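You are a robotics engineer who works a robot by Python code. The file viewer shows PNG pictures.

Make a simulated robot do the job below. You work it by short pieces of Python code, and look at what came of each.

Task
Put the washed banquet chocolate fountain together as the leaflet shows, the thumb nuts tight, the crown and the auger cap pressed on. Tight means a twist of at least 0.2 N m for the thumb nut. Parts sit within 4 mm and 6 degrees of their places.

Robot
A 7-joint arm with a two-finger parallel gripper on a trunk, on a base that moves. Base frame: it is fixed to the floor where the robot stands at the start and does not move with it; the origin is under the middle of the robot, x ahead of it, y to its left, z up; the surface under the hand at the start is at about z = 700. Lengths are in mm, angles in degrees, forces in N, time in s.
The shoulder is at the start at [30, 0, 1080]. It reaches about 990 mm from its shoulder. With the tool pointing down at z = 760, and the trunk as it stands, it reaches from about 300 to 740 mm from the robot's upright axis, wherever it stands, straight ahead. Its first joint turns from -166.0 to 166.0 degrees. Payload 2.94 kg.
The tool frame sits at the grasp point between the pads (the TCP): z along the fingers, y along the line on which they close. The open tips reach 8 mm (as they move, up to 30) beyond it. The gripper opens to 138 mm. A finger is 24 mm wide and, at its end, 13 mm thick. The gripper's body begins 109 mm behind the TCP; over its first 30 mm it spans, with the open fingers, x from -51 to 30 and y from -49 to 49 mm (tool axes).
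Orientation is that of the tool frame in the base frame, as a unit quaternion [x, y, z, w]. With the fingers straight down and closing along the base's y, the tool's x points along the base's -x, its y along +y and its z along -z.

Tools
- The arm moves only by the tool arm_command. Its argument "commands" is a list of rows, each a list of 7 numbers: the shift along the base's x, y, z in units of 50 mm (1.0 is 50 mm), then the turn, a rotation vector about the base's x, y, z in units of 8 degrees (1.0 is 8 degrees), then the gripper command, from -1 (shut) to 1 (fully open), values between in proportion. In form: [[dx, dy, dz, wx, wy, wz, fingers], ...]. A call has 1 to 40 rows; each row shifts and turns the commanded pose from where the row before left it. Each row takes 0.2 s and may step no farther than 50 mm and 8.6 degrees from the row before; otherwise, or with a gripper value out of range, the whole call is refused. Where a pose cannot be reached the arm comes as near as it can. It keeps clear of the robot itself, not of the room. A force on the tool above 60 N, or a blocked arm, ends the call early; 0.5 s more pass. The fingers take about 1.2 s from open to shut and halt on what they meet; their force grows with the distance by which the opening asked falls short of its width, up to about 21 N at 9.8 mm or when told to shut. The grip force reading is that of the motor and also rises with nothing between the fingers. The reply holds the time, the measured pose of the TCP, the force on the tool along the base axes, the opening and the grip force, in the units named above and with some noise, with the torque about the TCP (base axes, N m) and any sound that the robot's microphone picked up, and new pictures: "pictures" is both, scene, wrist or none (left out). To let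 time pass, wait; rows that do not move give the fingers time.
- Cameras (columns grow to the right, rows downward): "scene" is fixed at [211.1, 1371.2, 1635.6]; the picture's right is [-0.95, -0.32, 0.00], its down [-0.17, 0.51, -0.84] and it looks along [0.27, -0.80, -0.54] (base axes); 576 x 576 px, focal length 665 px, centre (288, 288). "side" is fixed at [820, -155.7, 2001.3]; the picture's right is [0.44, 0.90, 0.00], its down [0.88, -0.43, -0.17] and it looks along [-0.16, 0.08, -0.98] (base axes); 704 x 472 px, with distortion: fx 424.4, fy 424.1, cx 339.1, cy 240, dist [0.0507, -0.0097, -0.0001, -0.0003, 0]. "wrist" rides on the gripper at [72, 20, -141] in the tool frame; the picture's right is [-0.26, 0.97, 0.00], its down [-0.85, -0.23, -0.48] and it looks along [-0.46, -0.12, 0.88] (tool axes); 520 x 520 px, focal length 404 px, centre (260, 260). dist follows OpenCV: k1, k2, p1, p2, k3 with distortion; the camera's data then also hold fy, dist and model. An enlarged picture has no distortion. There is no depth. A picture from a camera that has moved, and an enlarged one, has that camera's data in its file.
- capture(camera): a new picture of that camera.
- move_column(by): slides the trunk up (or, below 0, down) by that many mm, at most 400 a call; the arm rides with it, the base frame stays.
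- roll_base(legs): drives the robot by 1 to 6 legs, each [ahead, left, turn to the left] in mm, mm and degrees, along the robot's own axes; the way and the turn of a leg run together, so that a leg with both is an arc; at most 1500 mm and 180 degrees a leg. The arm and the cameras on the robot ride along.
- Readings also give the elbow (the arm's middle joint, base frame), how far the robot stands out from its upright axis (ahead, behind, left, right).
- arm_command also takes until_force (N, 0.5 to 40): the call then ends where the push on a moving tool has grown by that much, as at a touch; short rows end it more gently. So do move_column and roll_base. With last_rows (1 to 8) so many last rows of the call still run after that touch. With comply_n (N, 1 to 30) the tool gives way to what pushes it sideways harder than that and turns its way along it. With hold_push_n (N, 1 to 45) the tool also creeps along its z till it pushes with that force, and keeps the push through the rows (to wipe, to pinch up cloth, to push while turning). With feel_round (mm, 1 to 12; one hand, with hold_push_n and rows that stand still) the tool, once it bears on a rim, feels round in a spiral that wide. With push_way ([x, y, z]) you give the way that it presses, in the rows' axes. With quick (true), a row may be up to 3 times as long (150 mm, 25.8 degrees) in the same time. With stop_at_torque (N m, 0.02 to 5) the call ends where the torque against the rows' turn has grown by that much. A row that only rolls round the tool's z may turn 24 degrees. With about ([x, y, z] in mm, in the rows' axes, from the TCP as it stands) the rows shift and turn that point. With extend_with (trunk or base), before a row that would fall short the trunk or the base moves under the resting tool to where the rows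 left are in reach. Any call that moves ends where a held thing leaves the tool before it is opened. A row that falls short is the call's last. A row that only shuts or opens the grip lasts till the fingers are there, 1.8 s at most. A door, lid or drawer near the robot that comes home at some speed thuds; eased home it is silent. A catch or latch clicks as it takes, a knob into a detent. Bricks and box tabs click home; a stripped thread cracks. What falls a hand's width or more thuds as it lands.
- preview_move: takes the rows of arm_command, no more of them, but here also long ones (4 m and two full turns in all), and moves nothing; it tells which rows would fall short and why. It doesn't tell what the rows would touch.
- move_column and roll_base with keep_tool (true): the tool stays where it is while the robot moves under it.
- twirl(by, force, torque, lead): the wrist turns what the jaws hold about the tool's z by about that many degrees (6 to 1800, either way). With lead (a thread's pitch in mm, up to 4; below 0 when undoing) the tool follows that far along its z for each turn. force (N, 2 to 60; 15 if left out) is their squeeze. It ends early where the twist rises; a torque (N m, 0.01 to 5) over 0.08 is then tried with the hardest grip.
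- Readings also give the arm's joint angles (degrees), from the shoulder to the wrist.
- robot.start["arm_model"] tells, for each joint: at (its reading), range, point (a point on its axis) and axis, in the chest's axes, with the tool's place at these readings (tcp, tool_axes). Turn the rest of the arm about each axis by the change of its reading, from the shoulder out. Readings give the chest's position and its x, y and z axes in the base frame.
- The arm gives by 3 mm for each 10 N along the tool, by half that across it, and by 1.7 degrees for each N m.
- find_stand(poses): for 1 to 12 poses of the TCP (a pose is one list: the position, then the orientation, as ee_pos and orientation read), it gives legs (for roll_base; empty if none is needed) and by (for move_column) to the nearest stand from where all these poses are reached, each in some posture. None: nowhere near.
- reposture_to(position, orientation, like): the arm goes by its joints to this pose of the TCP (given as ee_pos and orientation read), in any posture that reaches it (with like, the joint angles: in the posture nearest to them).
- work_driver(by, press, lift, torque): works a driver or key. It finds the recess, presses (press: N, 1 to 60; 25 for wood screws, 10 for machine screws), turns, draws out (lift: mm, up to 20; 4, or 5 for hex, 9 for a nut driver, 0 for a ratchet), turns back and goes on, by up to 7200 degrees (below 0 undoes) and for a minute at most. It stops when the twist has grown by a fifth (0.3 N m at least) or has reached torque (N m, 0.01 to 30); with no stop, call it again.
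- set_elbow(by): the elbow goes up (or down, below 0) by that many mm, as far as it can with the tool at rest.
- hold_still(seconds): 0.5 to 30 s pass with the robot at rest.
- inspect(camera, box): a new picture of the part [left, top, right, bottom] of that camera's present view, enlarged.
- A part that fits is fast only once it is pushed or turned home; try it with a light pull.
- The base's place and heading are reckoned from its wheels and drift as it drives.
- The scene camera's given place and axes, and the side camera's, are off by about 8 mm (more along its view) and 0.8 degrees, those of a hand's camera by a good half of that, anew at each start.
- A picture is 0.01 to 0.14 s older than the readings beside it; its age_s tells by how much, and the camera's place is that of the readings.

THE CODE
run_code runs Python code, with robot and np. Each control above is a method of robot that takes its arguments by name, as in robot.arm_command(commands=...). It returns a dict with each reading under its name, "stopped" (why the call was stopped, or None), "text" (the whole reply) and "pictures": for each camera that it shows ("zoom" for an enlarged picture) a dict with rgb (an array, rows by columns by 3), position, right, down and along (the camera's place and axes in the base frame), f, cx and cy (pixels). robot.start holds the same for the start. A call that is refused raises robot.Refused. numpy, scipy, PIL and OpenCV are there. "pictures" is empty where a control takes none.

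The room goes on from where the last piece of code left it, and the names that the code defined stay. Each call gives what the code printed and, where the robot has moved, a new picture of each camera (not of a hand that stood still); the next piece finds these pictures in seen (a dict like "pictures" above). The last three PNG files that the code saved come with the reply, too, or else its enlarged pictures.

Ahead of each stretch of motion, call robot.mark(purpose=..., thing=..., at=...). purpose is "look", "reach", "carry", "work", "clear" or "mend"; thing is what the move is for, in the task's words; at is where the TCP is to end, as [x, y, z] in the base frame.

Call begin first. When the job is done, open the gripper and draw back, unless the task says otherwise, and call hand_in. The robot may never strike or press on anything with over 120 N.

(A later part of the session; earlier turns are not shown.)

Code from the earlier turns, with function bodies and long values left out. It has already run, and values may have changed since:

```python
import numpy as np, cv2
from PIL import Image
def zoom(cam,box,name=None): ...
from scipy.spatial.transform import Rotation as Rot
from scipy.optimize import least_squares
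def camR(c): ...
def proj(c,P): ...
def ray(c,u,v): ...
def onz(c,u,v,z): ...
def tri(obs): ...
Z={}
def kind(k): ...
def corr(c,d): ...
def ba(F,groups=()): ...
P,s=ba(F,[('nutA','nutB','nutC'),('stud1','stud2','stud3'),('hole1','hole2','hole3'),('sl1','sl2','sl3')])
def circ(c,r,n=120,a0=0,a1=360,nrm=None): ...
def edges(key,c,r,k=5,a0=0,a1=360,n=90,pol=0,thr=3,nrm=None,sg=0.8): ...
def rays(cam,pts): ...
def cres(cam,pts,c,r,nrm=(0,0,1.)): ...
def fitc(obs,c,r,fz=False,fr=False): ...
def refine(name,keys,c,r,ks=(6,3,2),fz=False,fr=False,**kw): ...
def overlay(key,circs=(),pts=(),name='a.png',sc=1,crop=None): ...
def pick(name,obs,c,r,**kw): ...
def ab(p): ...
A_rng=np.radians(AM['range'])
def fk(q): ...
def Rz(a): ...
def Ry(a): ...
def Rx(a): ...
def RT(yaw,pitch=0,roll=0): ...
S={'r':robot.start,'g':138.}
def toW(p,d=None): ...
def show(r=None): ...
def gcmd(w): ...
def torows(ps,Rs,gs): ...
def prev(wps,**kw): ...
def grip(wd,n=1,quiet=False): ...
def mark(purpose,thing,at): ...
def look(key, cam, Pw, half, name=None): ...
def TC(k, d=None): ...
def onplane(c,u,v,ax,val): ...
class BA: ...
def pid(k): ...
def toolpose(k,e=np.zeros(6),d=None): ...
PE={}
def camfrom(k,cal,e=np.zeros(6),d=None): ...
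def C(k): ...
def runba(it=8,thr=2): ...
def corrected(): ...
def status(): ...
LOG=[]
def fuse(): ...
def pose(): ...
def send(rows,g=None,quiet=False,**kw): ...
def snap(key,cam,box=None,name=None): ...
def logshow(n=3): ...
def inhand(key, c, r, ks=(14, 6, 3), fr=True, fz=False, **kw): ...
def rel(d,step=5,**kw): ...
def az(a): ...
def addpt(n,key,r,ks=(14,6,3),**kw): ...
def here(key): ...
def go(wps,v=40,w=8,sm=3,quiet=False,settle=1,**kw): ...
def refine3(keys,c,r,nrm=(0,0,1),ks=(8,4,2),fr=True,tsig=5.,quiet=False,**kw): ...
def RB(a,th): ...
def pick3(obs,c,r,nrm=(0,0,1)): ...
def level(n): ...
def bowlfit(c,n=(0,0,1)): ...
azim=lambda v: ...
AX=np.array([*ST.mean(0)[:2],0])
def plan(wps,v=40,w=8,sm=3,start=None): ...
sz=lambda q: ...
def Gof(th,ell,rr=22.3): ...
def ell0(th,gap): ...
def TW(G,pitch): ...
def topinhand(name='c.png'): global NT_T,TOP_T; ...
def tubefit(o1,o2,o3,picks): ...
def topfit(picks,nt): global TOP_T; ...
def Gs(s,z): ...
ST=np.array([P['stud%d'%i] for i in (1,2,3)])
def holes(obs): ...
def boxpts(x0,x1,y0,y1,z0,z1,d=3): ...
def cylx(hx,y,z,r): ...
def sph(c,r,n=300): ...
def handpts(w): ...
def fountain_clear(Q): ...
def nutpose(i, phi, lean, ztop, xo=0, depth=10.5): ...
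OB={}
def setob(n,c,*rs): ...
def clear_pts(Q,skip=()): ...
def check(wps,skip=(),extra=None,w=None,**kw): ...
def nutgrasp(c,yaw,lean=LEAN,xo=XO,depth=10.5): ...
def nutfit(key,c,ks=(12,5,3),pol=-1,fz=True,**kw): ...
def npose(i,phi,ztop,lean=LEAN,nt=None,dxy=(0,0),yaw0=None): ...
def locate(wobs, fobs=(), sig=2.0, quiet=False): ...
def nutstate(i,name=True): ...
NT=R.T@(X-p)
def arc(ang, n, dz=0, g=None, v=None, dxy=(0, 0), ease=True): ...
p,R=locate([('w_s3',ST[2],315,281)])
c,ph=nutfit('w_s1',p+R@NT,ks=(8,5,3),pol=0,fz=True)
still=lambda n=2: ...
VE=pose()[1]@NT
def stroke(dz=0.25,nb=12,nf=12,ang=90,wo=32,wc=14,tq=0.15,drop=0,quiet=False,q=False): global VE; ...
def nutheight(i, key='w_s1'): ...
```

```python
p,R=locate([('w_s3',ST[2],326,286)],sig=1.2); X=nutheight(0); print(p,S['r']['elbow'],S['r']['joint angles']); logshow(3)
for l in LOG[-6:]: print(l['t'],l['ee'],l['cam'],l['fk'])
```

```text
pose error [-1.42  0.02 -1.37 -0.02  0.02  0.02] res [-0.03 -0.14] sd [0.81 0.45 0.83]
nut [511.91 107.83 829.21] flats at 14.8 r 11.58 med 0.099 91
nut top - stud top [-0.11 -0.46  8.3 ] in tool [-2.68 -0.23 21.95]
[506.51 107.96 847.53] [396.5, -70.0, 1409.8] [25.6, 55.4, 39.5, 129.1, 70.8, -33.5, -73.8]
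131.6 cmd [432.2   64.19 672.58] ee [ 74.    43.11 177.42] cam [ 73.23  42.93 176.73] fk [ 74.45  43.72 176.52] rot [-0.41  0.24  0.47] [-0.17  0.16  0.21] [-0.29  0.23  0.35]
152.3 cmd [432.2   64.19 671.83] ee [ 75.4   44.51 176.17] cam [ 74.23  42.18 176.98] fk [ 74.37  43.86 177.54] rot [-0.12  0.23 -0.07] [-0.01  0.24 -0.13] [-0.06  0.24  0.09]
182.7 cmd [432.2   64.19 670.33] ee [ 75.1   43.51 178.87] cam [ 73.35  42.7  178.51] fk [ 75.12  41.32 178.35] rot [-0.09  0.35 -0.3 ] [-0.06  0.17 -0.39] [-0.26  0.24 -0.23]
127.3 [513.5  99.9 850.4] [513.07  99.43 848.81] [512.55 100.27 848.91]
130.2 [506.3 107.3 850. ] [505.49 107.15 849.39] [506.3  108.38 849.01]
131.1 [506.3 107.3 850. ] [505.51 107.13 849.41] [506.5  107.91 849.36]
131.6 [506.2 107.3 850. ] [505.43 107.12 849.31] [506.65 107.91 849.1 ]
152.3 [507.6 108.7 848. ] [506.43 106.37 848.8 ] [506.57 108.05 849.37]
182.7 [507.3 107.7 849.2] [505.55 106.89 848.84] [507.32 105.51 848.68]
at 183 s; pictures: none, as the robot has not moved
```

```python
NS={}
def stroke(pitch=1.2,nb=7,nf=7,ang=90,wo=31,wc=18,tq=0.12,gain=0.7):
    p,R=pose(); err=(NS['ref']-p)*gain; err=np.clip(err,-2.5,2.5)
    back,v=arc(ang,nb,dz=err[2],dxy=err[:2],g=wo,v=NS['v'])
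    r0=send([[0]*6+[gcmd(wo)]]+back,wo,quiet=True,**({'quick':True} if nb<12 else {}))
    if r0['stopped'] or np.linalg.norm(r0['contact_force'])>6: show(); r0['stopped']=r0['stopped'] or 'touch'; return r0
    dz=pitch*ang/360; fw,_=arc(-ang,nf,dz=-dz,g=wc,v=v)
    r1=send([[0]*6+[gcmd(wc)]],wc,quiet=True); NS['start']=pose()
    r=send(fw,wc,quiet=True,stop_at_torque=tq,**({'quick':True} if nf<12 else {}))
    if not r['stopped']: NS['ref']=NS['ref']-[0,0,dz]
    NS['n']+=1
    print(NS['n'],'t',r['time'],'err',err,'| grip F',r1['contact_force'],'w',r1['gripper_width'],'| end F',r['contact_force'],'T',r['torque'][2],'z %.1f'%pose()[0][2],'q',r['joint angles'][4:],r['stopped'] or '')
    return r
NT=np.array([-2.7,0,20.0]); pf,Rf=pose(); NS.update(ref=pf+(X-R@NT-p),v=Rf@NT,n=10); print(NS['ref']-pf)
for k in range(13):
    r=stroke()
    if r['stopped']: break
nutstate(0); print(S['r']['elbow'])
```

```text
[ 0.4  -0.25 -1.9 ]
11 t 187.9 err [ 0.28 -0.18 -1.33] | grip F [-0.7, 1.4, 0.4] w 23.2 | end F [-2.4, -0.5, 0.5] T 0.02 z 846.1 q [70.1, -33.4, -73.4] 
12 t 192.9 err [ 0.32 -0.19  0.39] | grip F [-2.0, 0.6, -0.5] w 23.0 | end F [-2.2, -0.6, 0.1] T -0.02 z 847.4 q [70.5, -33.4, -74.0] 
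13 t 197.7 err [ 0.08 -0.54 -0.69] | grip F [-1.9, 0.1, -0.2] w 23.4 | end F [-3.9, 0.0, 0.4] T 0.04 z 847.6 q [70.7, -34.1, -75.0] 
14 t 203.1 err [ 0.54 -0.44 -1.07] | grip F [-3.1, -0.3, 0.9] w 23.3 | end F [-5.9, -0.1, -0.7] T 0.01 z 845.3 q [71.0, -34.4, -75.5] 
15 t 208.6 err [ 1.01 -0.29  0.37] | grip F [-5.2, 0.3, 0.2] w 23.3 | end F [-5.0, 1.3, -0.2] T 0.06 z 846.0 q [69.8, -23.5, -68.3] 
16 t 214.3 err [ 0.99 -0.4  -0.37] | grip F [-8.3, -0.3, 0.7] w 25.3 | end F [-3.6, 3.1, -0.1] T 0.08 z 845.6 q [68.9, -24.1, -68.1] 
17 t 219.5 err [-0.52 -0.34 -0.29] | grip F [-5.0, -1.5, 1.0] w 25.0 | end F [-4.0, 1.8, -0.2] T 0.1 z 845.8 q [69.7, -24.5, -69.2] 
18 t 225.1 err [-0.9  -0.44 -0.65] | grip F [-4.1, 0.2, 1.1] w 23.6 | end F [-1.7, 4.3, 0.3] T 0.09 z 845.6 q [70.0, -25.6, -69.7] 
19 t 230.8 err [-1.07 -0.11 -0.71] | grip F [-3.1, 0.5, 0.2] w 24.9 | end F [-0.9, 3.7, 0.0] T 0.09 z 845.1 q [69.8, -26.5, -70.3] 
20 t 235.3 err [-0.61 -0.06 -0.59] | grip F [-2.8, -0.5, 3.2] w 24.8 | end F [-1.7, -0.4, -0.1] T 0.11 z 844.7 q [47.9, 8.4, -115.4] stopped in row 3: the torque grew by the amount asked; the commanded pose is now the measured one
[389.3, 15.7, 1445.4]
at 235 s; pictures: scene, wrist, side, a.png, b.png, c.png
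```

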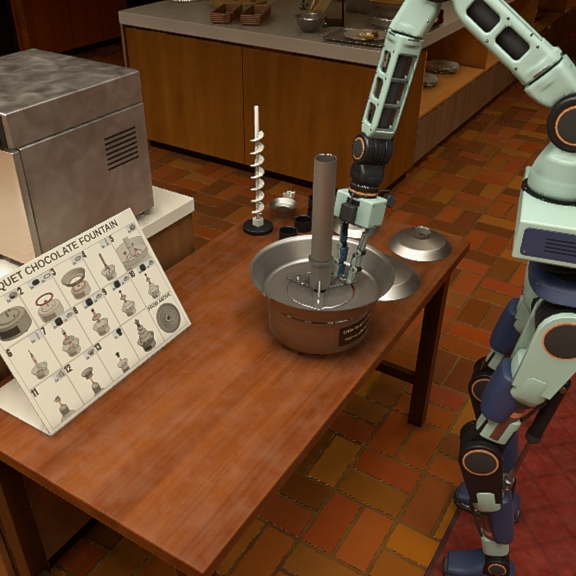

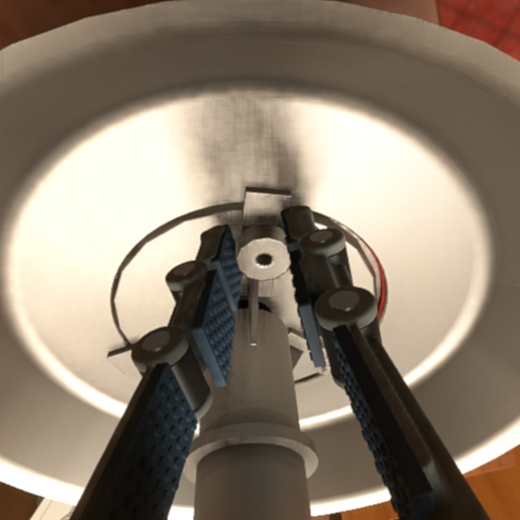

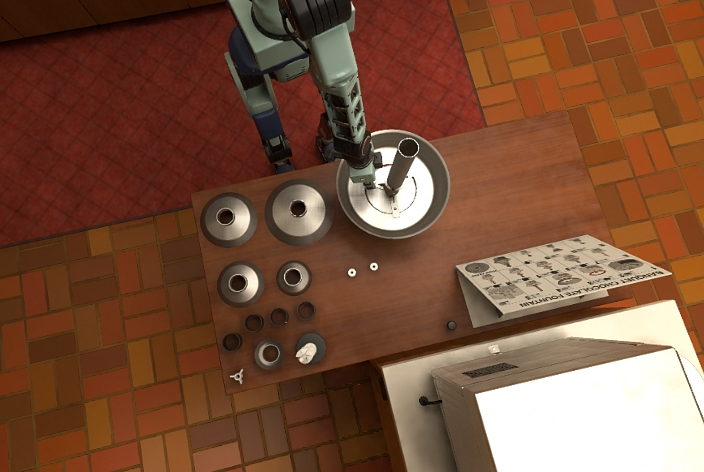

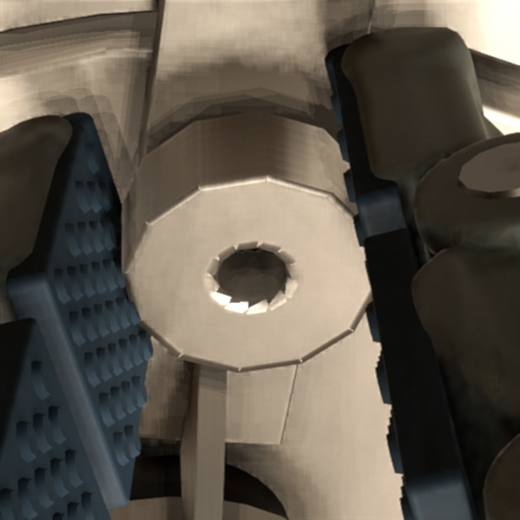

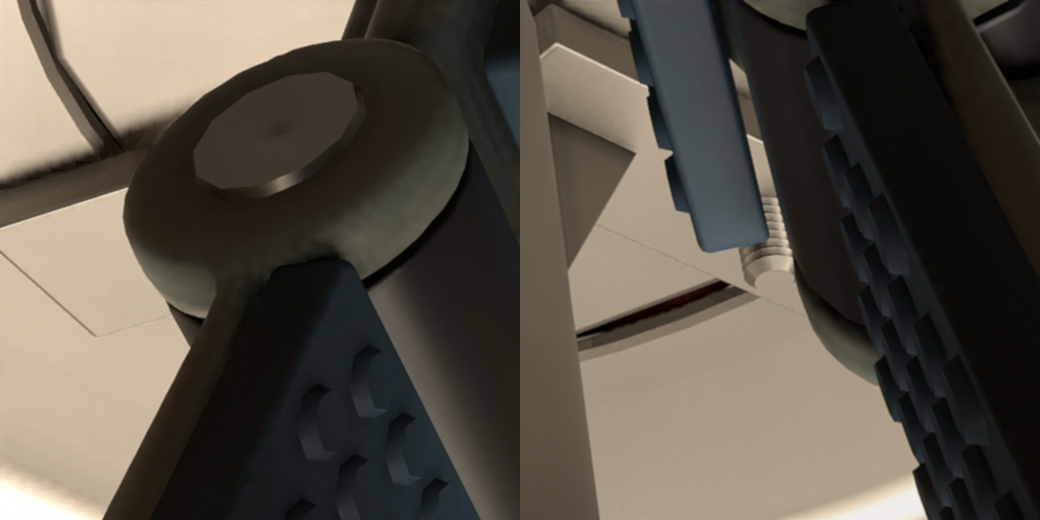

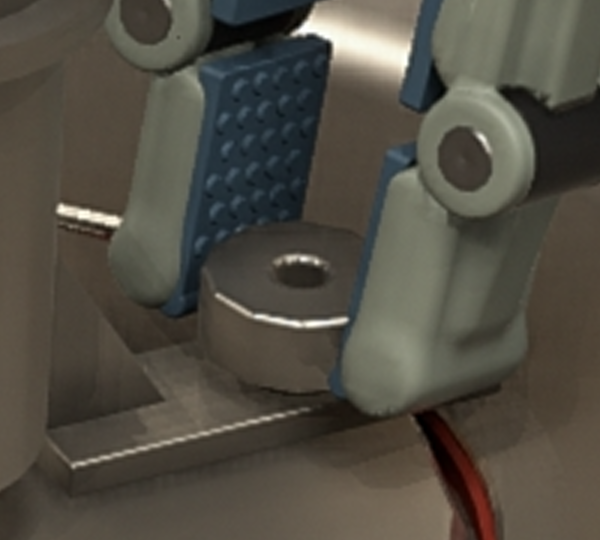

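```python
def onaxis(key,u,v,i):
    cam=C(key); d=ray(cam,u,v); t=((ST[i]-cam['position'])[:2]@d[:2])/(d[:2]@d[:2]); return cam['position']+t*d
X=onaxis('sc_s1',188+301/3,200+270/3,0); print('nut top - stud top',X-ST[0])
print('foot top corner',tri([(C('sc_c5'),499,291),(C('si_c5'),180,201)]))
pf,Rf=pose(); c,ph=nutfit('w_s1',X,ks=(10,5,3),pol=0,fz=True); print(c-X,Rf.T@(c-pf))
S['r']=robot.hold_still(seconds=0.5); show()
```

```text
nut top - stud top [-0.17 -0.04  7.75]
foot top corner (array([496.77,  84.02, 801.09]), array([4.4, 4.4]))
nut [515.12 107.94 826.16] flats at 0.0 r 11.61 med 0.025 157
[1.25 0.16 0.  ] [-5.32 -0.04 20.22]
t 235.8 tcp [511.41  99.18 844.79] z [0.087, 0.199, -0.976] yaw 66.1 F [-1.7, 0.4, 0.4] T [0.02, 0.02, 0.11] w 23.4 gf 9.6 q [6.6, 46.8, 7.4, 123.1, 48.0, 8.3, -115.3] stop None
    ['mean force: [-1.68, 0.31, -0.21]']
at 236 s; pictures: scene, wrist, side
```

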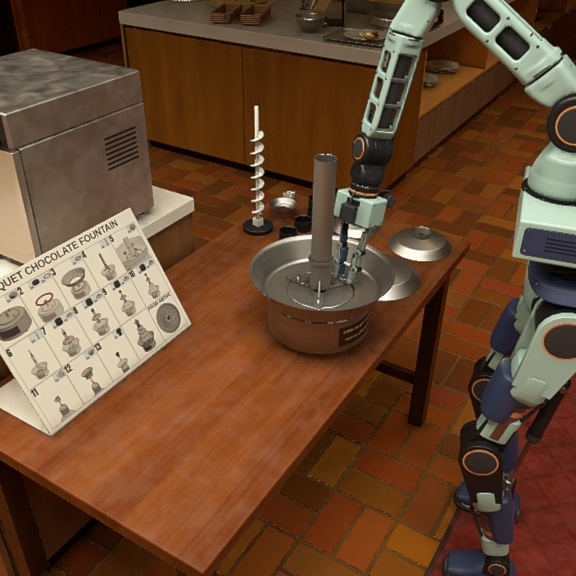

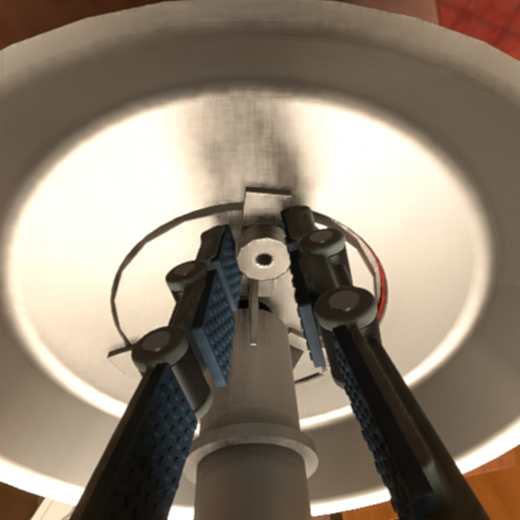

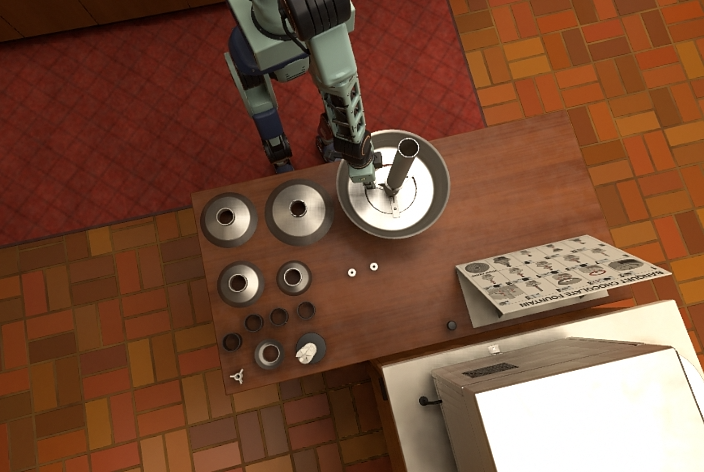

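```python
look('sc_s1','scene',ST[0]+[0,0,8],25)
def gam(im,g=0.6): return (255*(im/255.)**g).astype(np.uint8)
zf=811.3; x,y=ST[0][:2]; a=azim(ST[0]-AX)
corn=[AX+az(a)*s+az(a+90)*t+[0,0,zf] for s in (24,86) for t in (-10,10)]
i1=overlay('sc_s1',name=None,sc=4,crop=(200,230,380,370)); i2=overlay('sc_s1',[([x,y,zf],4),([x,y,zf],12.2),(X,11.7),(X-[0,0,10.1],12.2)],pts=corn,name=None,sc=4,crop=(200,230,380,370))
Image.fromarray(gam(np.hstack([i1,i2]))).save('a.png')
look('w_s1','wrist',ST[0]+[0,0,0],22); Image.fromarray(np.hstack([Z['w_s1']['rgb'],overlay('w_s1',[([x,y,zf],4),([x,y,zf],12.2),(X,11.7),(X-[0,0,10.1],12.2)],pts=corn,name=None)])).save('b.png')
i1=overlay('sc_g1',name=None,sc=4,crop=(310,395,410,480)); i2=overlay('sc_g1',[(P['nutC'],11.7),(P['nutC']-[0,0,10.1],12.2),(P['nutC']-[0,0,12],12.2)],name=None,sc=4,crop=(310,395,410,480))
Image.fromarray(gam(np.hstack([i1,i2]))).save('c.png')
```

```text
at 236 s; pictures: a.png, b.png, c.png
```

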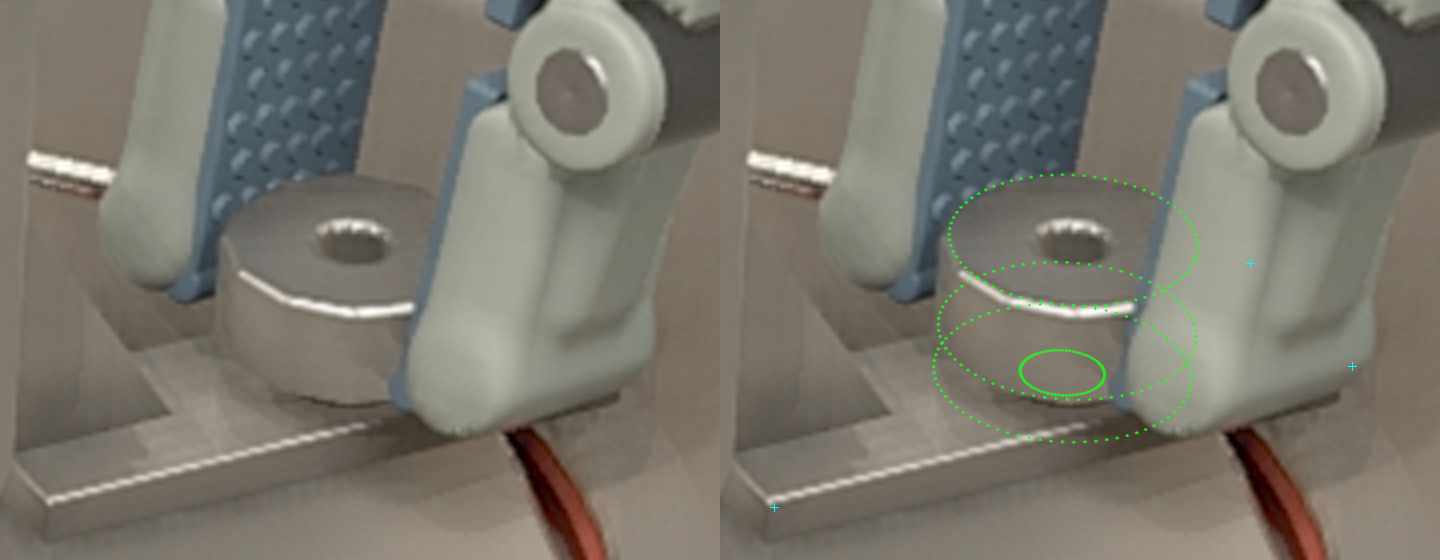

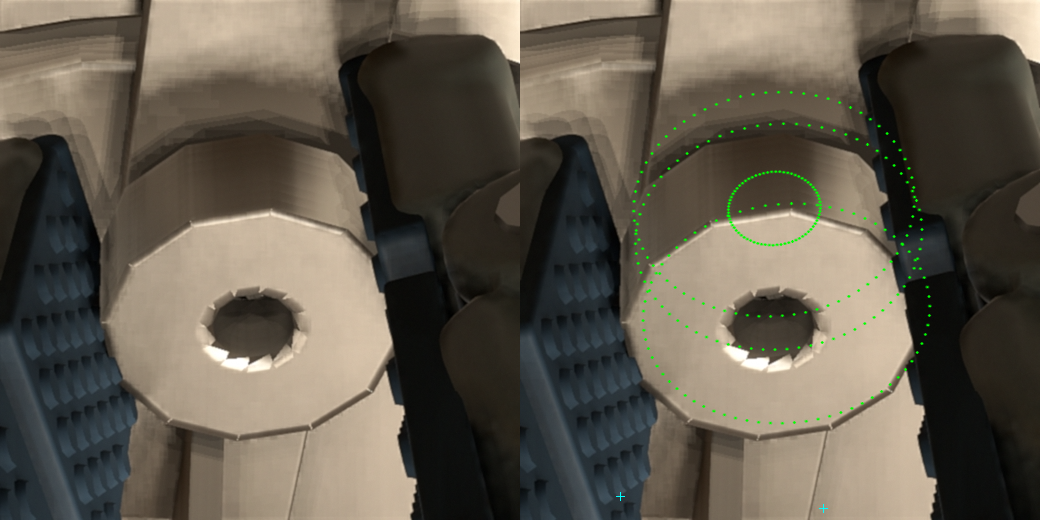

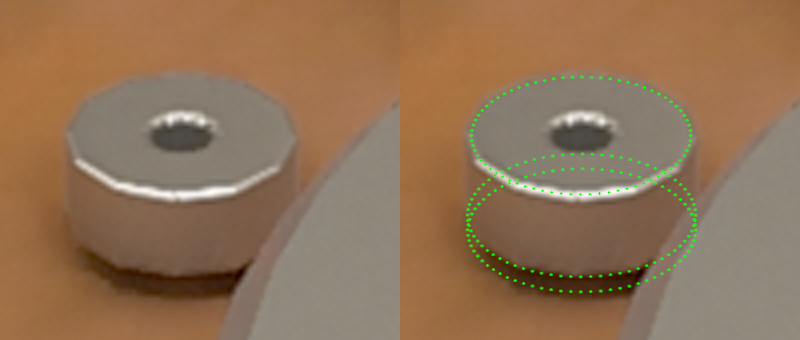

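```python
NT=np.array([-5,0,19.7])
def tz(r=None):
    r=r or S['r']; v=pose()[1]@NT/1000; Fm=np.array(r.get('mean force',r['contact_force']))
    return r['torque'][2]-(v[0]*Fm[1]-v[1]*Fm[0])
def phase(i):
    look('w_s1','wrist',ST[i]+[0,0,6],25); p,R=pose(); c,ph=nutfit('w_s1',p+R@NT,ks=(10,5,3),pol=0,fz=True); return ph
grip(11); ph0=phase(0)
for k in range(4):
    rows,_=arc(-8,2,g=11,ease=False); r=send(rows+still(2),stop_at_torque=0.25); print('   twist %.2f'%tz()); phase(0)
    if r['stopped'] or tz()>0.3: break
```

```text
t 236.1 tcp [511.52  99.23 844.87] z [0.089, 0.198, -0.976] yaw 66.0 F [-0.3, 0.9, 0.1] T [0.0, 0.04, 0.17] w 23.4 gf 20.2 q [6.6, 46.7, 7.5, 123.2, 48.1, 8.2, -115.3] stop None
    ['mean force: [-0.97, 0.51, -0.34]', "joints allow a turn about the tool's z of: [310.0, -170.0]"]
nut [515.29 107.65 826.73] flats at 0.1 r 11.58 med 0.022 158
t 237.0 tcp [509.73 100.33 845.18] z [0.114, 0.185, -0.976] yaw 58.3 F [-0.1, 0.4, 0.7] T [-0.07, 0.03, 0.2] w 23.4 gf 20.3 q [8.3, 46.6, 10.0, 124.7, 51.8, 4.5, -111.7] stop None
    ['mean force: [-1.7, 0.76, 0.62]', "joints allow a turn about the tool's z of: [310.0, -190.0]"]
   twist 0.18
nut [514.6  108.18 827.03] flats at 22.3 r 11.58 med 0.026 159
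t 238.1 tcp [508.66 100.96 844.16] z [0.139, 0.166, -0.976] yaw 50.2 F [-1.7, 2.2, 0.6] T [0.06, -0.04, 0.2] w 23.4 gf 19.6 q [10.5, 46.8, 13.3, 126.1, 55.5, 0.2, -107.8] stop None
    ['mean force: [-1.3, 1.33, 0.3]', "joints allow a turn about the tool's z of: [360.0, -280.0]"]
   twist 0.18
nut [514.57 108.05 826.01] flats at 14.3 r 11.57 med 0.039 160
t 239.6 tcp [507.68 101.69 844.65] z [0.162, 0.143, -0.976] yaw 42.4 F [-1.1, 2.6, 0.3] T [0.01, 0.01, 0.29] w 23.6 gf 20.6 q [13.2, 47.2, 17.2, 127.3, 58.3, -4.7, -103.3] stop None
    ['mean force: [-0.92, 2.01, 0.74]', "joints allow a turn about the tool's z of: [320.0, -220.0]"]
   twist 0.27
nut [514.56 107.88 826.49] flats at 6.7 r 11.57 med 0.051 151
t 240.5 tcp [506.24 102.69 843.78] z [0.182, 0.118, -0.976] yaw 34.4 F [-0.9, 1.8, 0.1] T [-0.03, 0.01, 0.29] w 23.6 gf 20.5 q [16.3, 48.2, 21.9, 128.3, 62.1, -10.1, -99.8] stop None
    ['mean force: [-1.24, 1.78, 0.9]', "joints allow a turn about the tool's z of: [320.0, -260.0]"]
   twist 0.27
nut [514.01 107.91 825.63] flats at 30.0 r 11.55 med 0.057 141
at 241 s; pictures: scene, wrist, side, 557_zoom.png, 561_zoom.png, 565_zoom.png
```

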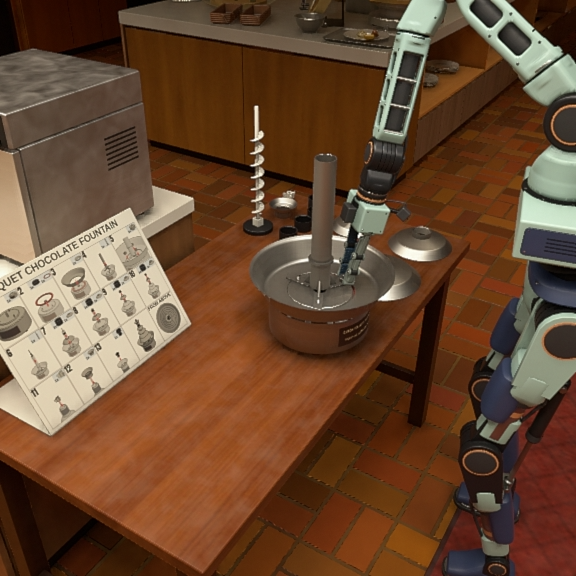

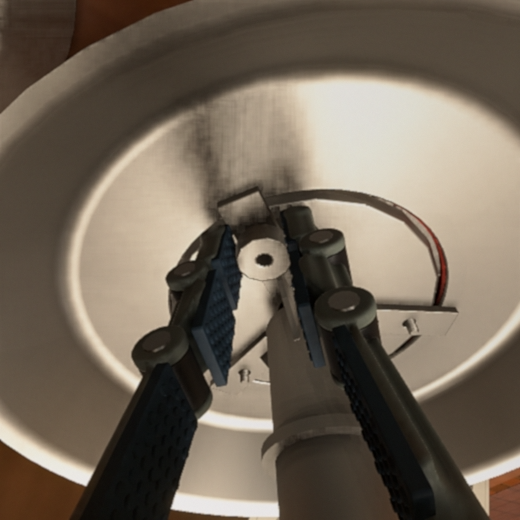

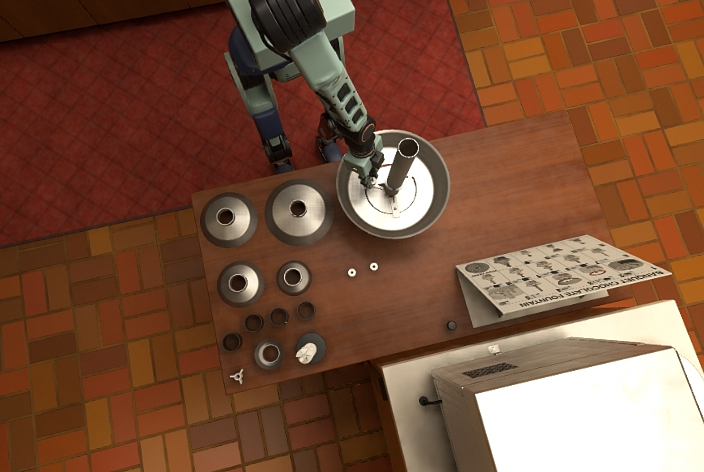

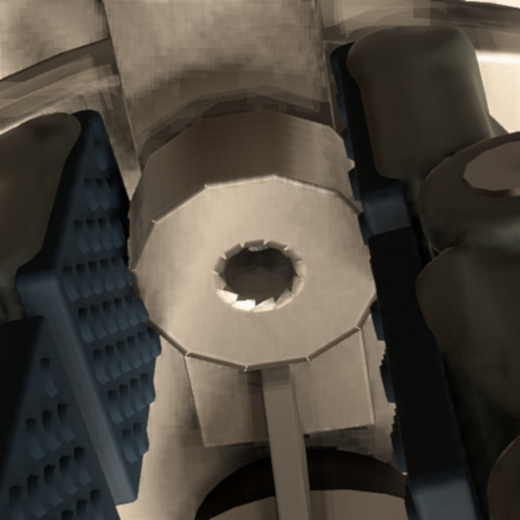

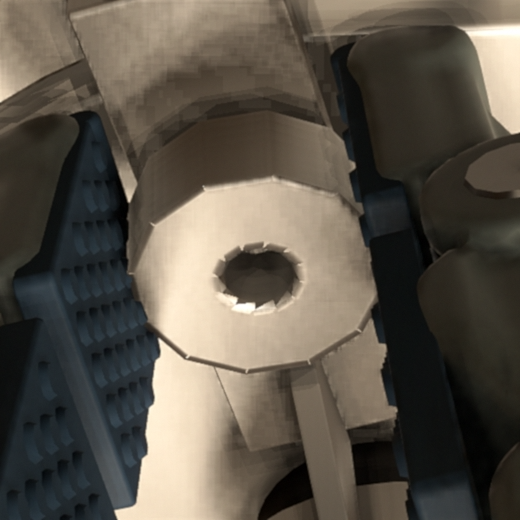

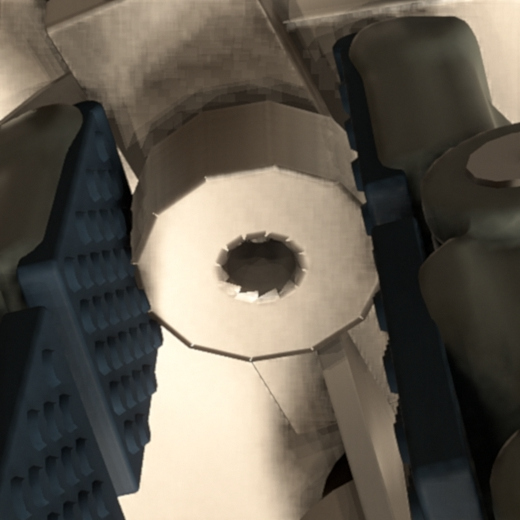

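```python
rows,_=arc(-6,2,g=11,ease=False); r=send(rows+still(2)); print('   twist %.2f'%tz()); phase(0)
p,R=pose(); mark('clear','thumb nut',p-R[:,2]*70+az(azim(ST[0]-AX))*15)
grip(34)
look('sc_s1','scene',ST[0]+[0,0,8],25); overlay('sc_s1',name='c.png',sc=3,crop=(188,200,388,380))
# arm model: can stud 2 be worked with the camera outward?
def ik(p,R,q0,sw=None,chest=None,it=200):
    chest=np.array(S['r']['chest position']) if chest is None else chest; q=np.array(q0,float); tgt=np.array(p)-chest
    def f(q):
        t,Rr,pts,_=fk(q); r=[*(t-tgt),*(Rot.from_matrix(Rr@R.T).as_rotvec()*300)]
        if sw is not None: r.append((swivel(pts)-sw+180)%360-180)
        return np.r_[r,0.3*(q-q0)]
    s=least_squares(f,np.clip(q,A_rng[:,0]+1e-3,A_rng[:,1]-1e-3),bounds=(A_rng[:,0],A_rng[:,1]),max_nfev=it)
    return s.x,np.linalg.norm(s.fun[:7 if sw is not None else 6])
def swivel(pts):
    a=pts[5]-pts[1]; a/=np.linalg.norm(a); up=np.array([0,0,1.])-a*a[2]; up/=np.linalg.norm(up); e=pts[3]-pts[1]
    return np.degrees(np.arctan2(e@np.cross(up,a),e@up))   # + : elbow to the left
def armpts(q,chest=None):
    chest=np.array(S['r']['chest position']) if chest is None else chest; pts=fk(q)[2]+chest
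    return np.vstack([sph(pts[3]+(pts[5]-pts[3])*t,48,60) for t in np.linspace(0,.9,12)]+[sph(pts[1]+(pts[3]-pts[1])*t,62,60) for t in np.linspace(.3,1,6)])
NT=np.array([-3,0,20.])
for cz in (1225,1100):
  ch=np.array([74.2,45,cz])
  for sw in (-50,-30,0,30,50):
    q=np.radians([0,45,0,80,0,60,-110]); o=[]
    for phi in (-45,0,45):
        p_,R_=npose(1,phi,826); q,e=ik(p_,R_,q,sw,ch); o.append((np.degrees(q).round()[[0,4,5,6]].tolist(),round(e,1),round(clear_pts(armpts(q,ch))['tube'])))
    print(cz,sw,o)
```

```text
t 241.4 tcp [506.04 103.25 844.97] z [0.193, 0.102, -0.976] yaw 28.3 F [-2.4, 0.2, 0.5] T [0.05, 0.08, 0.23] w 24.4 gf 20.4 q [17.9, 48.8, 24.6, 128.9, 62.8, -13.4, -94.6] stop None
    ['mean force: [-0.75, 0.88, 0.5]', "joints allow a turn about the tool's z of: [310.0, -270.0]"]
   twist 0.22
nut [514.5  107.84 826.84] flats at 28.8 r 11.57 med 0.069 131
t 242.0 tcp [507.34 103.37 844.56] z [0.192, 0.099, -0.976] yaw 27.8 F [-0.4, -0.3, -0.1] T [0.01, -0.03, 0.01] w 33.4 gf 0.0 q [17.6, 48.8, 24.5, 128.7, 63.3, -13.4, -94.4] stop None
    ['mean force: [-0.65, -0.15, 0.36]', "joints allow a turn about the tool's z of: [310.0, -270.0]"]
1225 -50 [([31.0, -52.0, 51.0, -83.0], np.float64(0.0), 48), ([23.0, -52.0, 63.0, -127.0], np.float64(0.0), 41), ([18.0, -60.0, 69.0, -163.0], np.float64(0.0), 19)]
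1225 -30 [([20.0, -28.0, 42.0, -98.0], np.float64(0.0), 45), ([13.0, -31.0, 55.0, -138.0], np.float64(0.0), 37), ([8.0, -40.0, 59.0, -172.0], np.float64(0.0), 17)]
1225 0 [([-3.0, 18.0, 40.0, -130.0], np.float64(0.0), 38), ([-7.0, 7.0, 51.0, -161.0], np.float64(0.0), 31), ([3.0, -35.0, 55.0, -172.0], np.float64(26.1), 10)]
1225 30 [([-25.0, 56.0, 53.0, -153.0], np.float64(0.0), 19), ([-18.0, 26.0, 55.0, -172.0], np.float64(15.1), 23), ([-1.0, -31.0, 52.0, -172.0], np.float64(53.0), 8)]
1225 50 [([-36.0, 74.0, 66.0, -160.0], np.float64(0.0), 3), ([-21.0, 29.0, 57.0, -172.0], np.float64(33.2), 23), ([-3.0, -29.0, 50.0, -172.0], np.float64(71.1), 5)]
1100 -50 [([35.0, -45.0, 61.0, -84.0], np.float64(0.0), 46), ([27.0, -46.0, 73.0, -127.0], np.float64(0.0), 37), ([21.0, -53.0, 78.0, -164.0], np.float64(0.0), 4)]
1100 -30 [([24.0, -23.0, 53.0, -98.0], np.float64(0.0), 42), ([17.0, -27.0, 65.0, -138.0], np.float64(0.0), 31), ([13.0, -38.0, 70.0, -172.0], np.float64(2.9), 7)]
1100 0 [([-3.0, 15.0, 51.0, -126.0], np.float64(0.0), 30), ([-7.0, 6.0, 61.0, -160.0], np.float64(0.0), 17), ([9.0, -34.0, 66.0, -172.0], np.float64(29.7), -1)]
1100 30 [([-30.0, 48.0, 63.0, -148.0], np.float64(0.0), 9), ([-22.0, 25.0, 65.0, -172.0], np.float64(12.3), 9), ([5.0, -30.0, 64.0, -172.0], np.float64(56.9), -3)]
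1100 50 [([-41.0, 65.0, 75.0, -156.0], np.float64(0.0), -6), ([-25.0, 28.0, 67.0, -172.0], np.float64(30.5), 8), ([2.0, -28.0, 62.0, -172.0], np.float64(75.1), -2)]
at 242 s; pictures: scene, wrist, side, c.png
```

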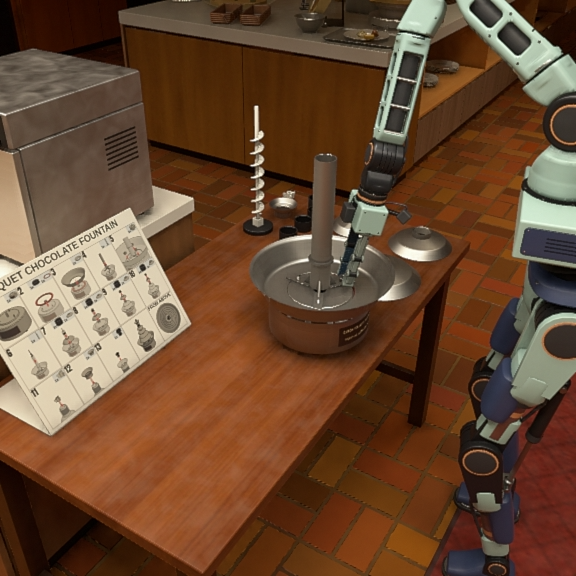

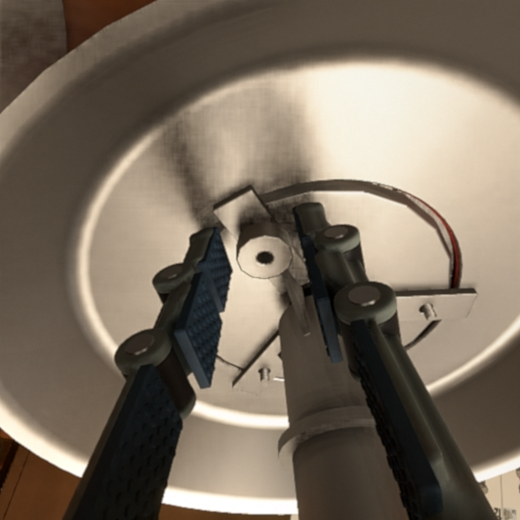

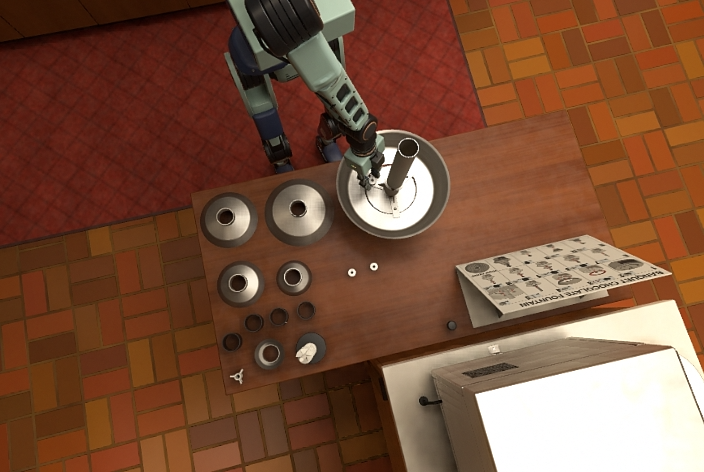

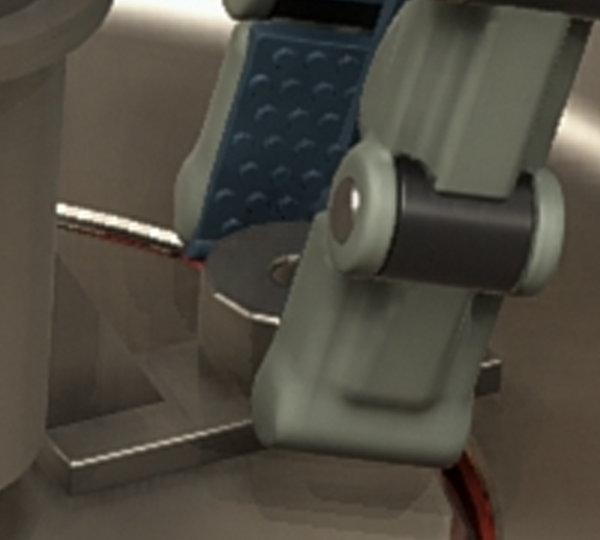

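```python
del OB['nutA']
p,R=pose(); out=az(azim(ST[0]-AX))
pg,Rg=nutgrasp(P['nutC']+[0,0,0.3],92.2)
wp=[(p-R[:,2]*25+out*5,None,34,15),(p-R[:,2]*75+out*30,None,34,30),([600,-10,935],RT(55,13),34,40),(pg-Rg[:,2]*190,Rg,34,40),(pg-Rg[:,2]*35,Rg,34,30)]
check(wp+[(pg,None,None)],skip=('nutC',))
```

```text
21 rows [(3.5, 'table', 'tip', 20), (13.3, 'base', 'tip', 0), (22.4, 'tube', 'box', 0), (33.3, 'bowl', 'body', 20)] | every row is in reach
at 242 s; pictures: scene, wrist, side
```

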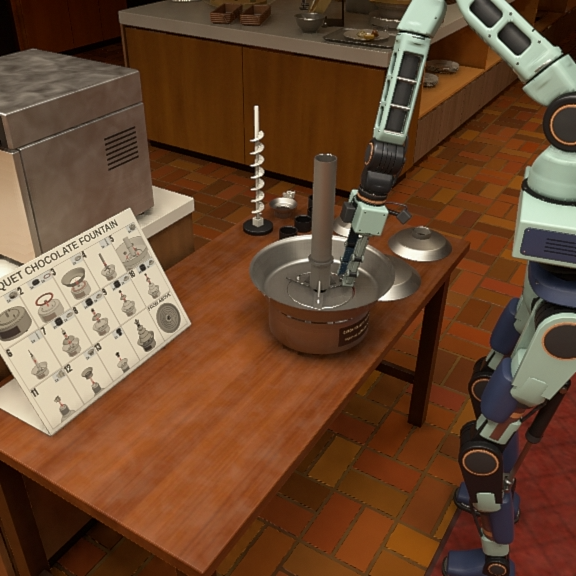

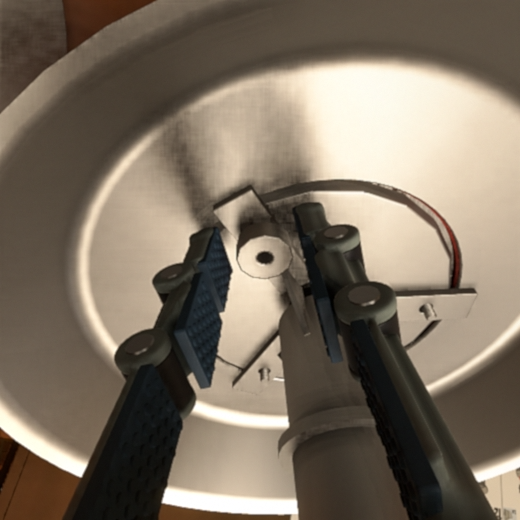

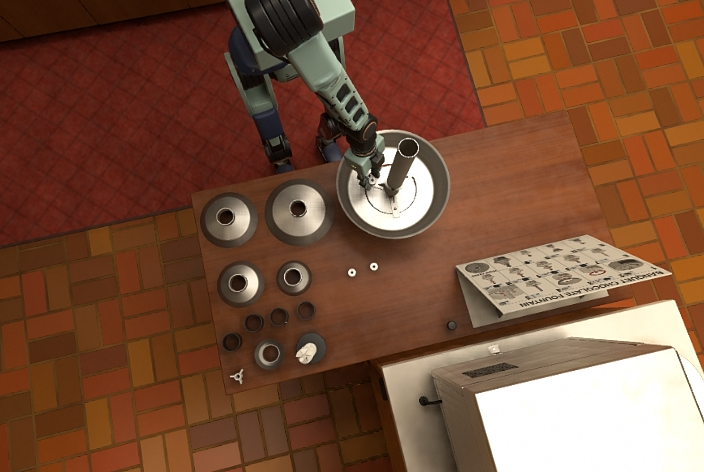

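```python
pg,Rg=nutgrasp(P['nutC']+[0,0,0.3],99.4)
mark('reach','thumb nut',pg)
wp=[(p-R[:,2]*25+out*5,None,34,15),(p-R[:,2]*75+out*30,None,34,30),([600,-10,935],RT(60,13),34,40),(pg-Rg[:,2]*190,Rg,34,40),(pg-Rg[:,2]*30,Rg,34,30)]
go(wp,settle=2)
look('w_nC2','wrist',P['nutC'],20); c,ph=nutfit('w_nC2',P['nutC']); c2,_=nutfit('w_nC2',c,fz=False); overlay('w_nC2',[(c,11.7)],name='a.png')
look('sc_n1','scene',ST[0]+[0,0,8],25); overlay('sc_n1',name='c.png',sc=3,crop=(188,200,388,380)); print(P['nutC'],S['r']['elbow'])
```

```text
t 246.7 tcp [734.23  -2.57 762.05] z [-0.04, 0.223, -0.974] yaw 99.5 F [-0.3, -0.8, -0.2] T [0.01, 0.0, 0.01] w 33.4 gf 0.0 q [4.8, 84.7, -11.7, 46.7, 29.5, 56.4, -124.0] stop None
    ['mean force: [-0.15, 0.22, -0.54]', "joints allow a turn about the tool's z of: [300.0, -60.0]"]
nut [732.69  14.84 711.77] flats at 2.1 r 11.68 med 0.018 163
nut [732.68  13.4  713.69] flats at 2.2 r 11.60 med 0.016 180
[732.62  14.09 711.77] [466.0, 4.8, 1229.0]
at 247 s; pictures: scene, wrist, side, a.png, c.png
```

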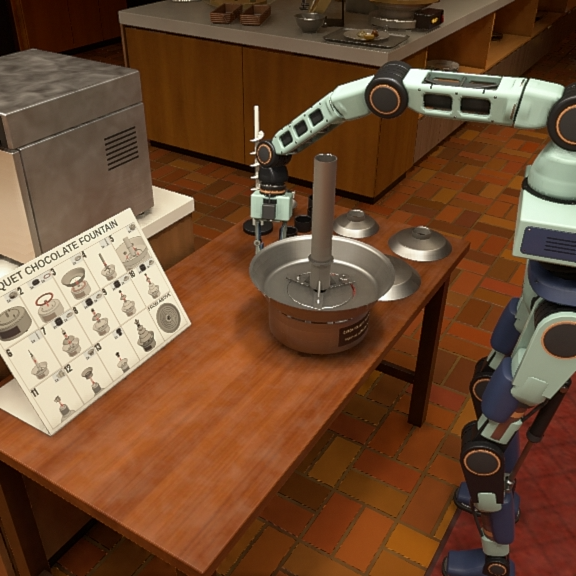

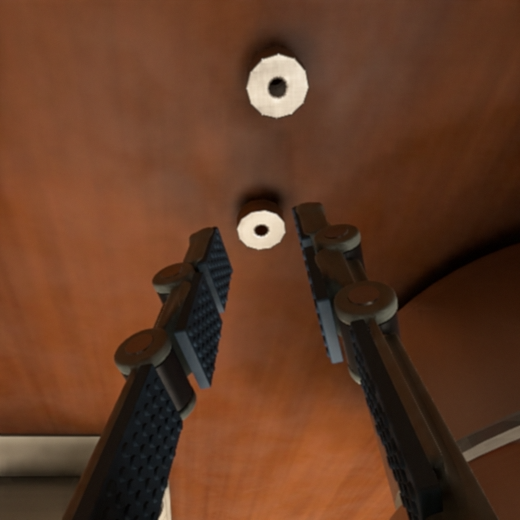

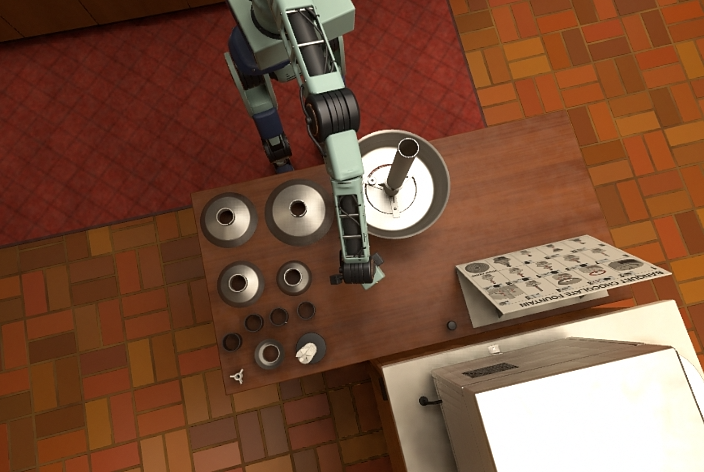

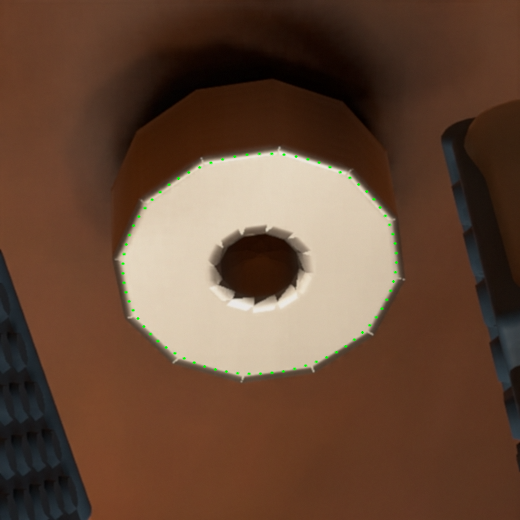

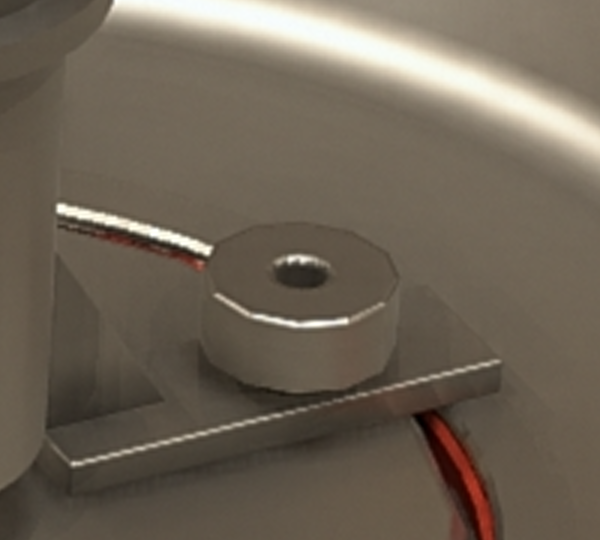

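```python
cn=np.array([732.7,14.3,712.4]); pg,Rg=nutgrasp(cn,99.4)
go([(pg-Rg[:,2]*6,Rg,34,15),(pg,Rg,34,5)],sm=2,settle=2,quiet=True)
grip(13)
look('w_nC3','wrist',cn,20); c,ph=nutfit('w_nC3',P['nutC']); c2,_=nutfit('w_nC3',c,fz=False)
p,R=pose(); print(R.T@(c-p),R.T@(c2-p)); NT=R.T@(c2-p)
del OB['nutC']
ph_,Rh=npose(1,22,838); out=az(azim(ST[1]-AX))
wp=[(p+[5,-3,60],None,None,25),([735,30,925],RT(125,13),None,40),(ph_+out*35+[0,0,66],RT(azim(ST[1]-AX)-180+15,13),None,30),(ph_+out*5+[0,0,12],Rh,None,15),(ph_,None,None,8)]
check(wp,w=24,extra=sph(NT+[1.3,0,6],14,60))
for sw in (-45,-30,-15,0):
    q=np.radians(S['r']['joint angles']); o=[]
    for w_ in wp[1:]:
        Rw=w_[1] if w_[1] is not None else Rh
        q,e=ik(w_[0],Rw,q,sw); o.append((round(np.degrees(q[6])),round(e),round(clear_pts(armpts(q))['tube'])))
    print(sw,o)
print(swivel(fk(np.radians(S['r']['joint angles']))[2]))
```

```text
t 248.8 tcp [734.37   7.29 732.45] z [-0.035, 0.216, -0.976] yaw 99.5 F [-1.3, -0.2, -0.8] T [0.0, 0.01, -0.01] w 24.9 gf 20.7 q [4.2, 88.9, -11.3, 42.8, 29.1, 55.2, -122.6] stop None
    ['mean force: [-0.07, 0.12, -0.11]', "joints allow a turn about the tool's z of: [300.0, -60.0]"]
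nut [733.3   15.84 711.77] flats at 1.4 r 11.66 med 0.031 159
nut [733.28  14.65 713.18] flats at 1.4 r 11.61 med 0.032 156
[-3.87 -0.34 22.06] [-3.04 -0.13 20.43]
21 rows [(1.3, 'table', 'held', 0), (11.1, 'base', 'held', 20), (19.1, 'tube', 'box', 20), (23.3, 'bowl', 'held', 9)] | every row is in reach
-45 [(-115, 0, 172), (-146, 0, 94), (-148, 0, 44), (-147, 0, 35)]
-30 [(-121, 0, 168), (-154, 0, 95), (-156, 0, 44), (-155, 0, 35)]
-15 [(-128, 0, 161), (-163, 0, 95), (-166, 0, 42), (-165, 0, 33)]
0 [(-135, 0, 153), (-172, 0, 93), (-172, 6, 40), (-172, 6, 30)]
11.984878220510156
at 249 s; pictures: scene, wrist, side, 589_zoom.png
```

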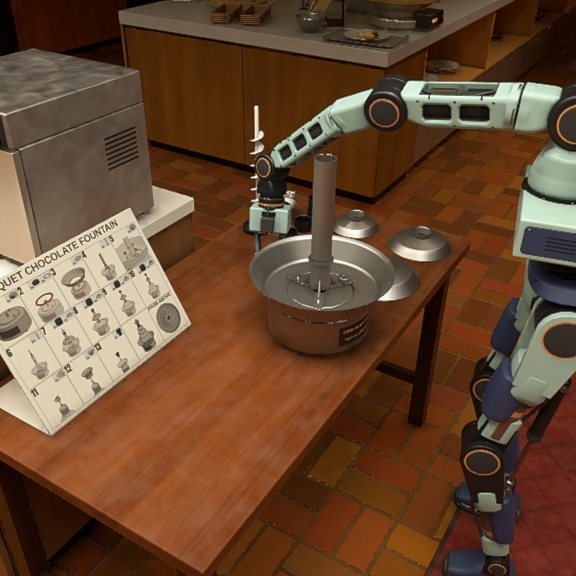

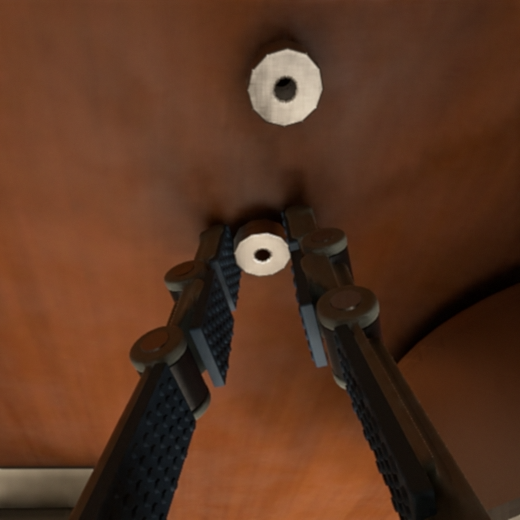

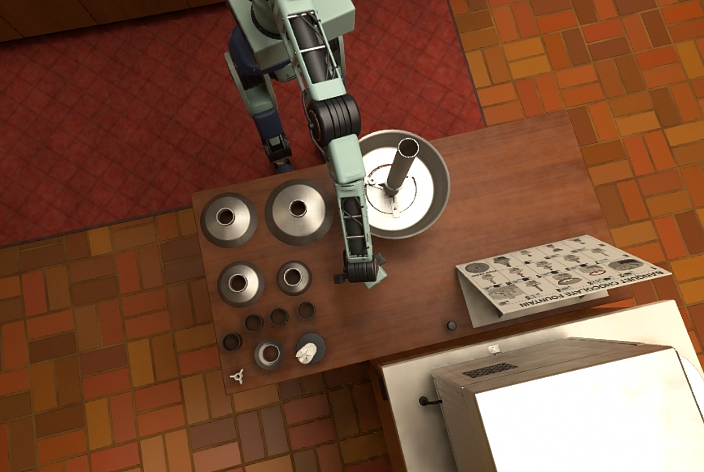

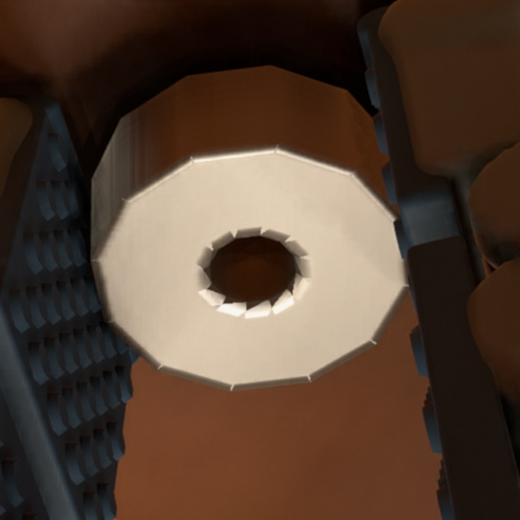

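```python
mark('carry','thumb nut',ph_-[0,0,8])
go(wp,settle=2); print(S['r']['elbow'],clear_pts(armpts(np.radians(S['r']['joint angles'])))['tube'])
look('w_s1','wrist',ST[1]+[0,0,8],25,'a.png'); look('sc_s1','scene',ST[1]+[0,0,8],25); overlay('sc_s1',name='c.png',sc=3,crop=(188,200,388,380))
look('w_s2','wrist',ST[0],22); look('w_s3','wrist',ST[2],14)
Image.fromarray(np.hstack([Z['w_s2']['rgb'],Z['w_s3']['rgb']])).save('b.png')
```

```text
t 253.5 tcp [622.97 133.35 855.92] z [-0.229, -0.02, -0.973] yaw -174.9 F [0.3, 0.9, -0.1] T [0.0, -0.01, 0.0] w 24.9 gf 21.0 q [3.4, 63.8, 20.1, 77.6, -21.0, 55.8, -162.9] stop None
    ['mean force: [-0.11, -0.04, -0.42]', "joints allow a turn about the tool's z of: [360.0, -30.0]"]
[443.1, 36.1, 1357.5] 33.97823318374766
at 254 s; pictures: scene, wrist, side, a.png, c.png, b.png
```

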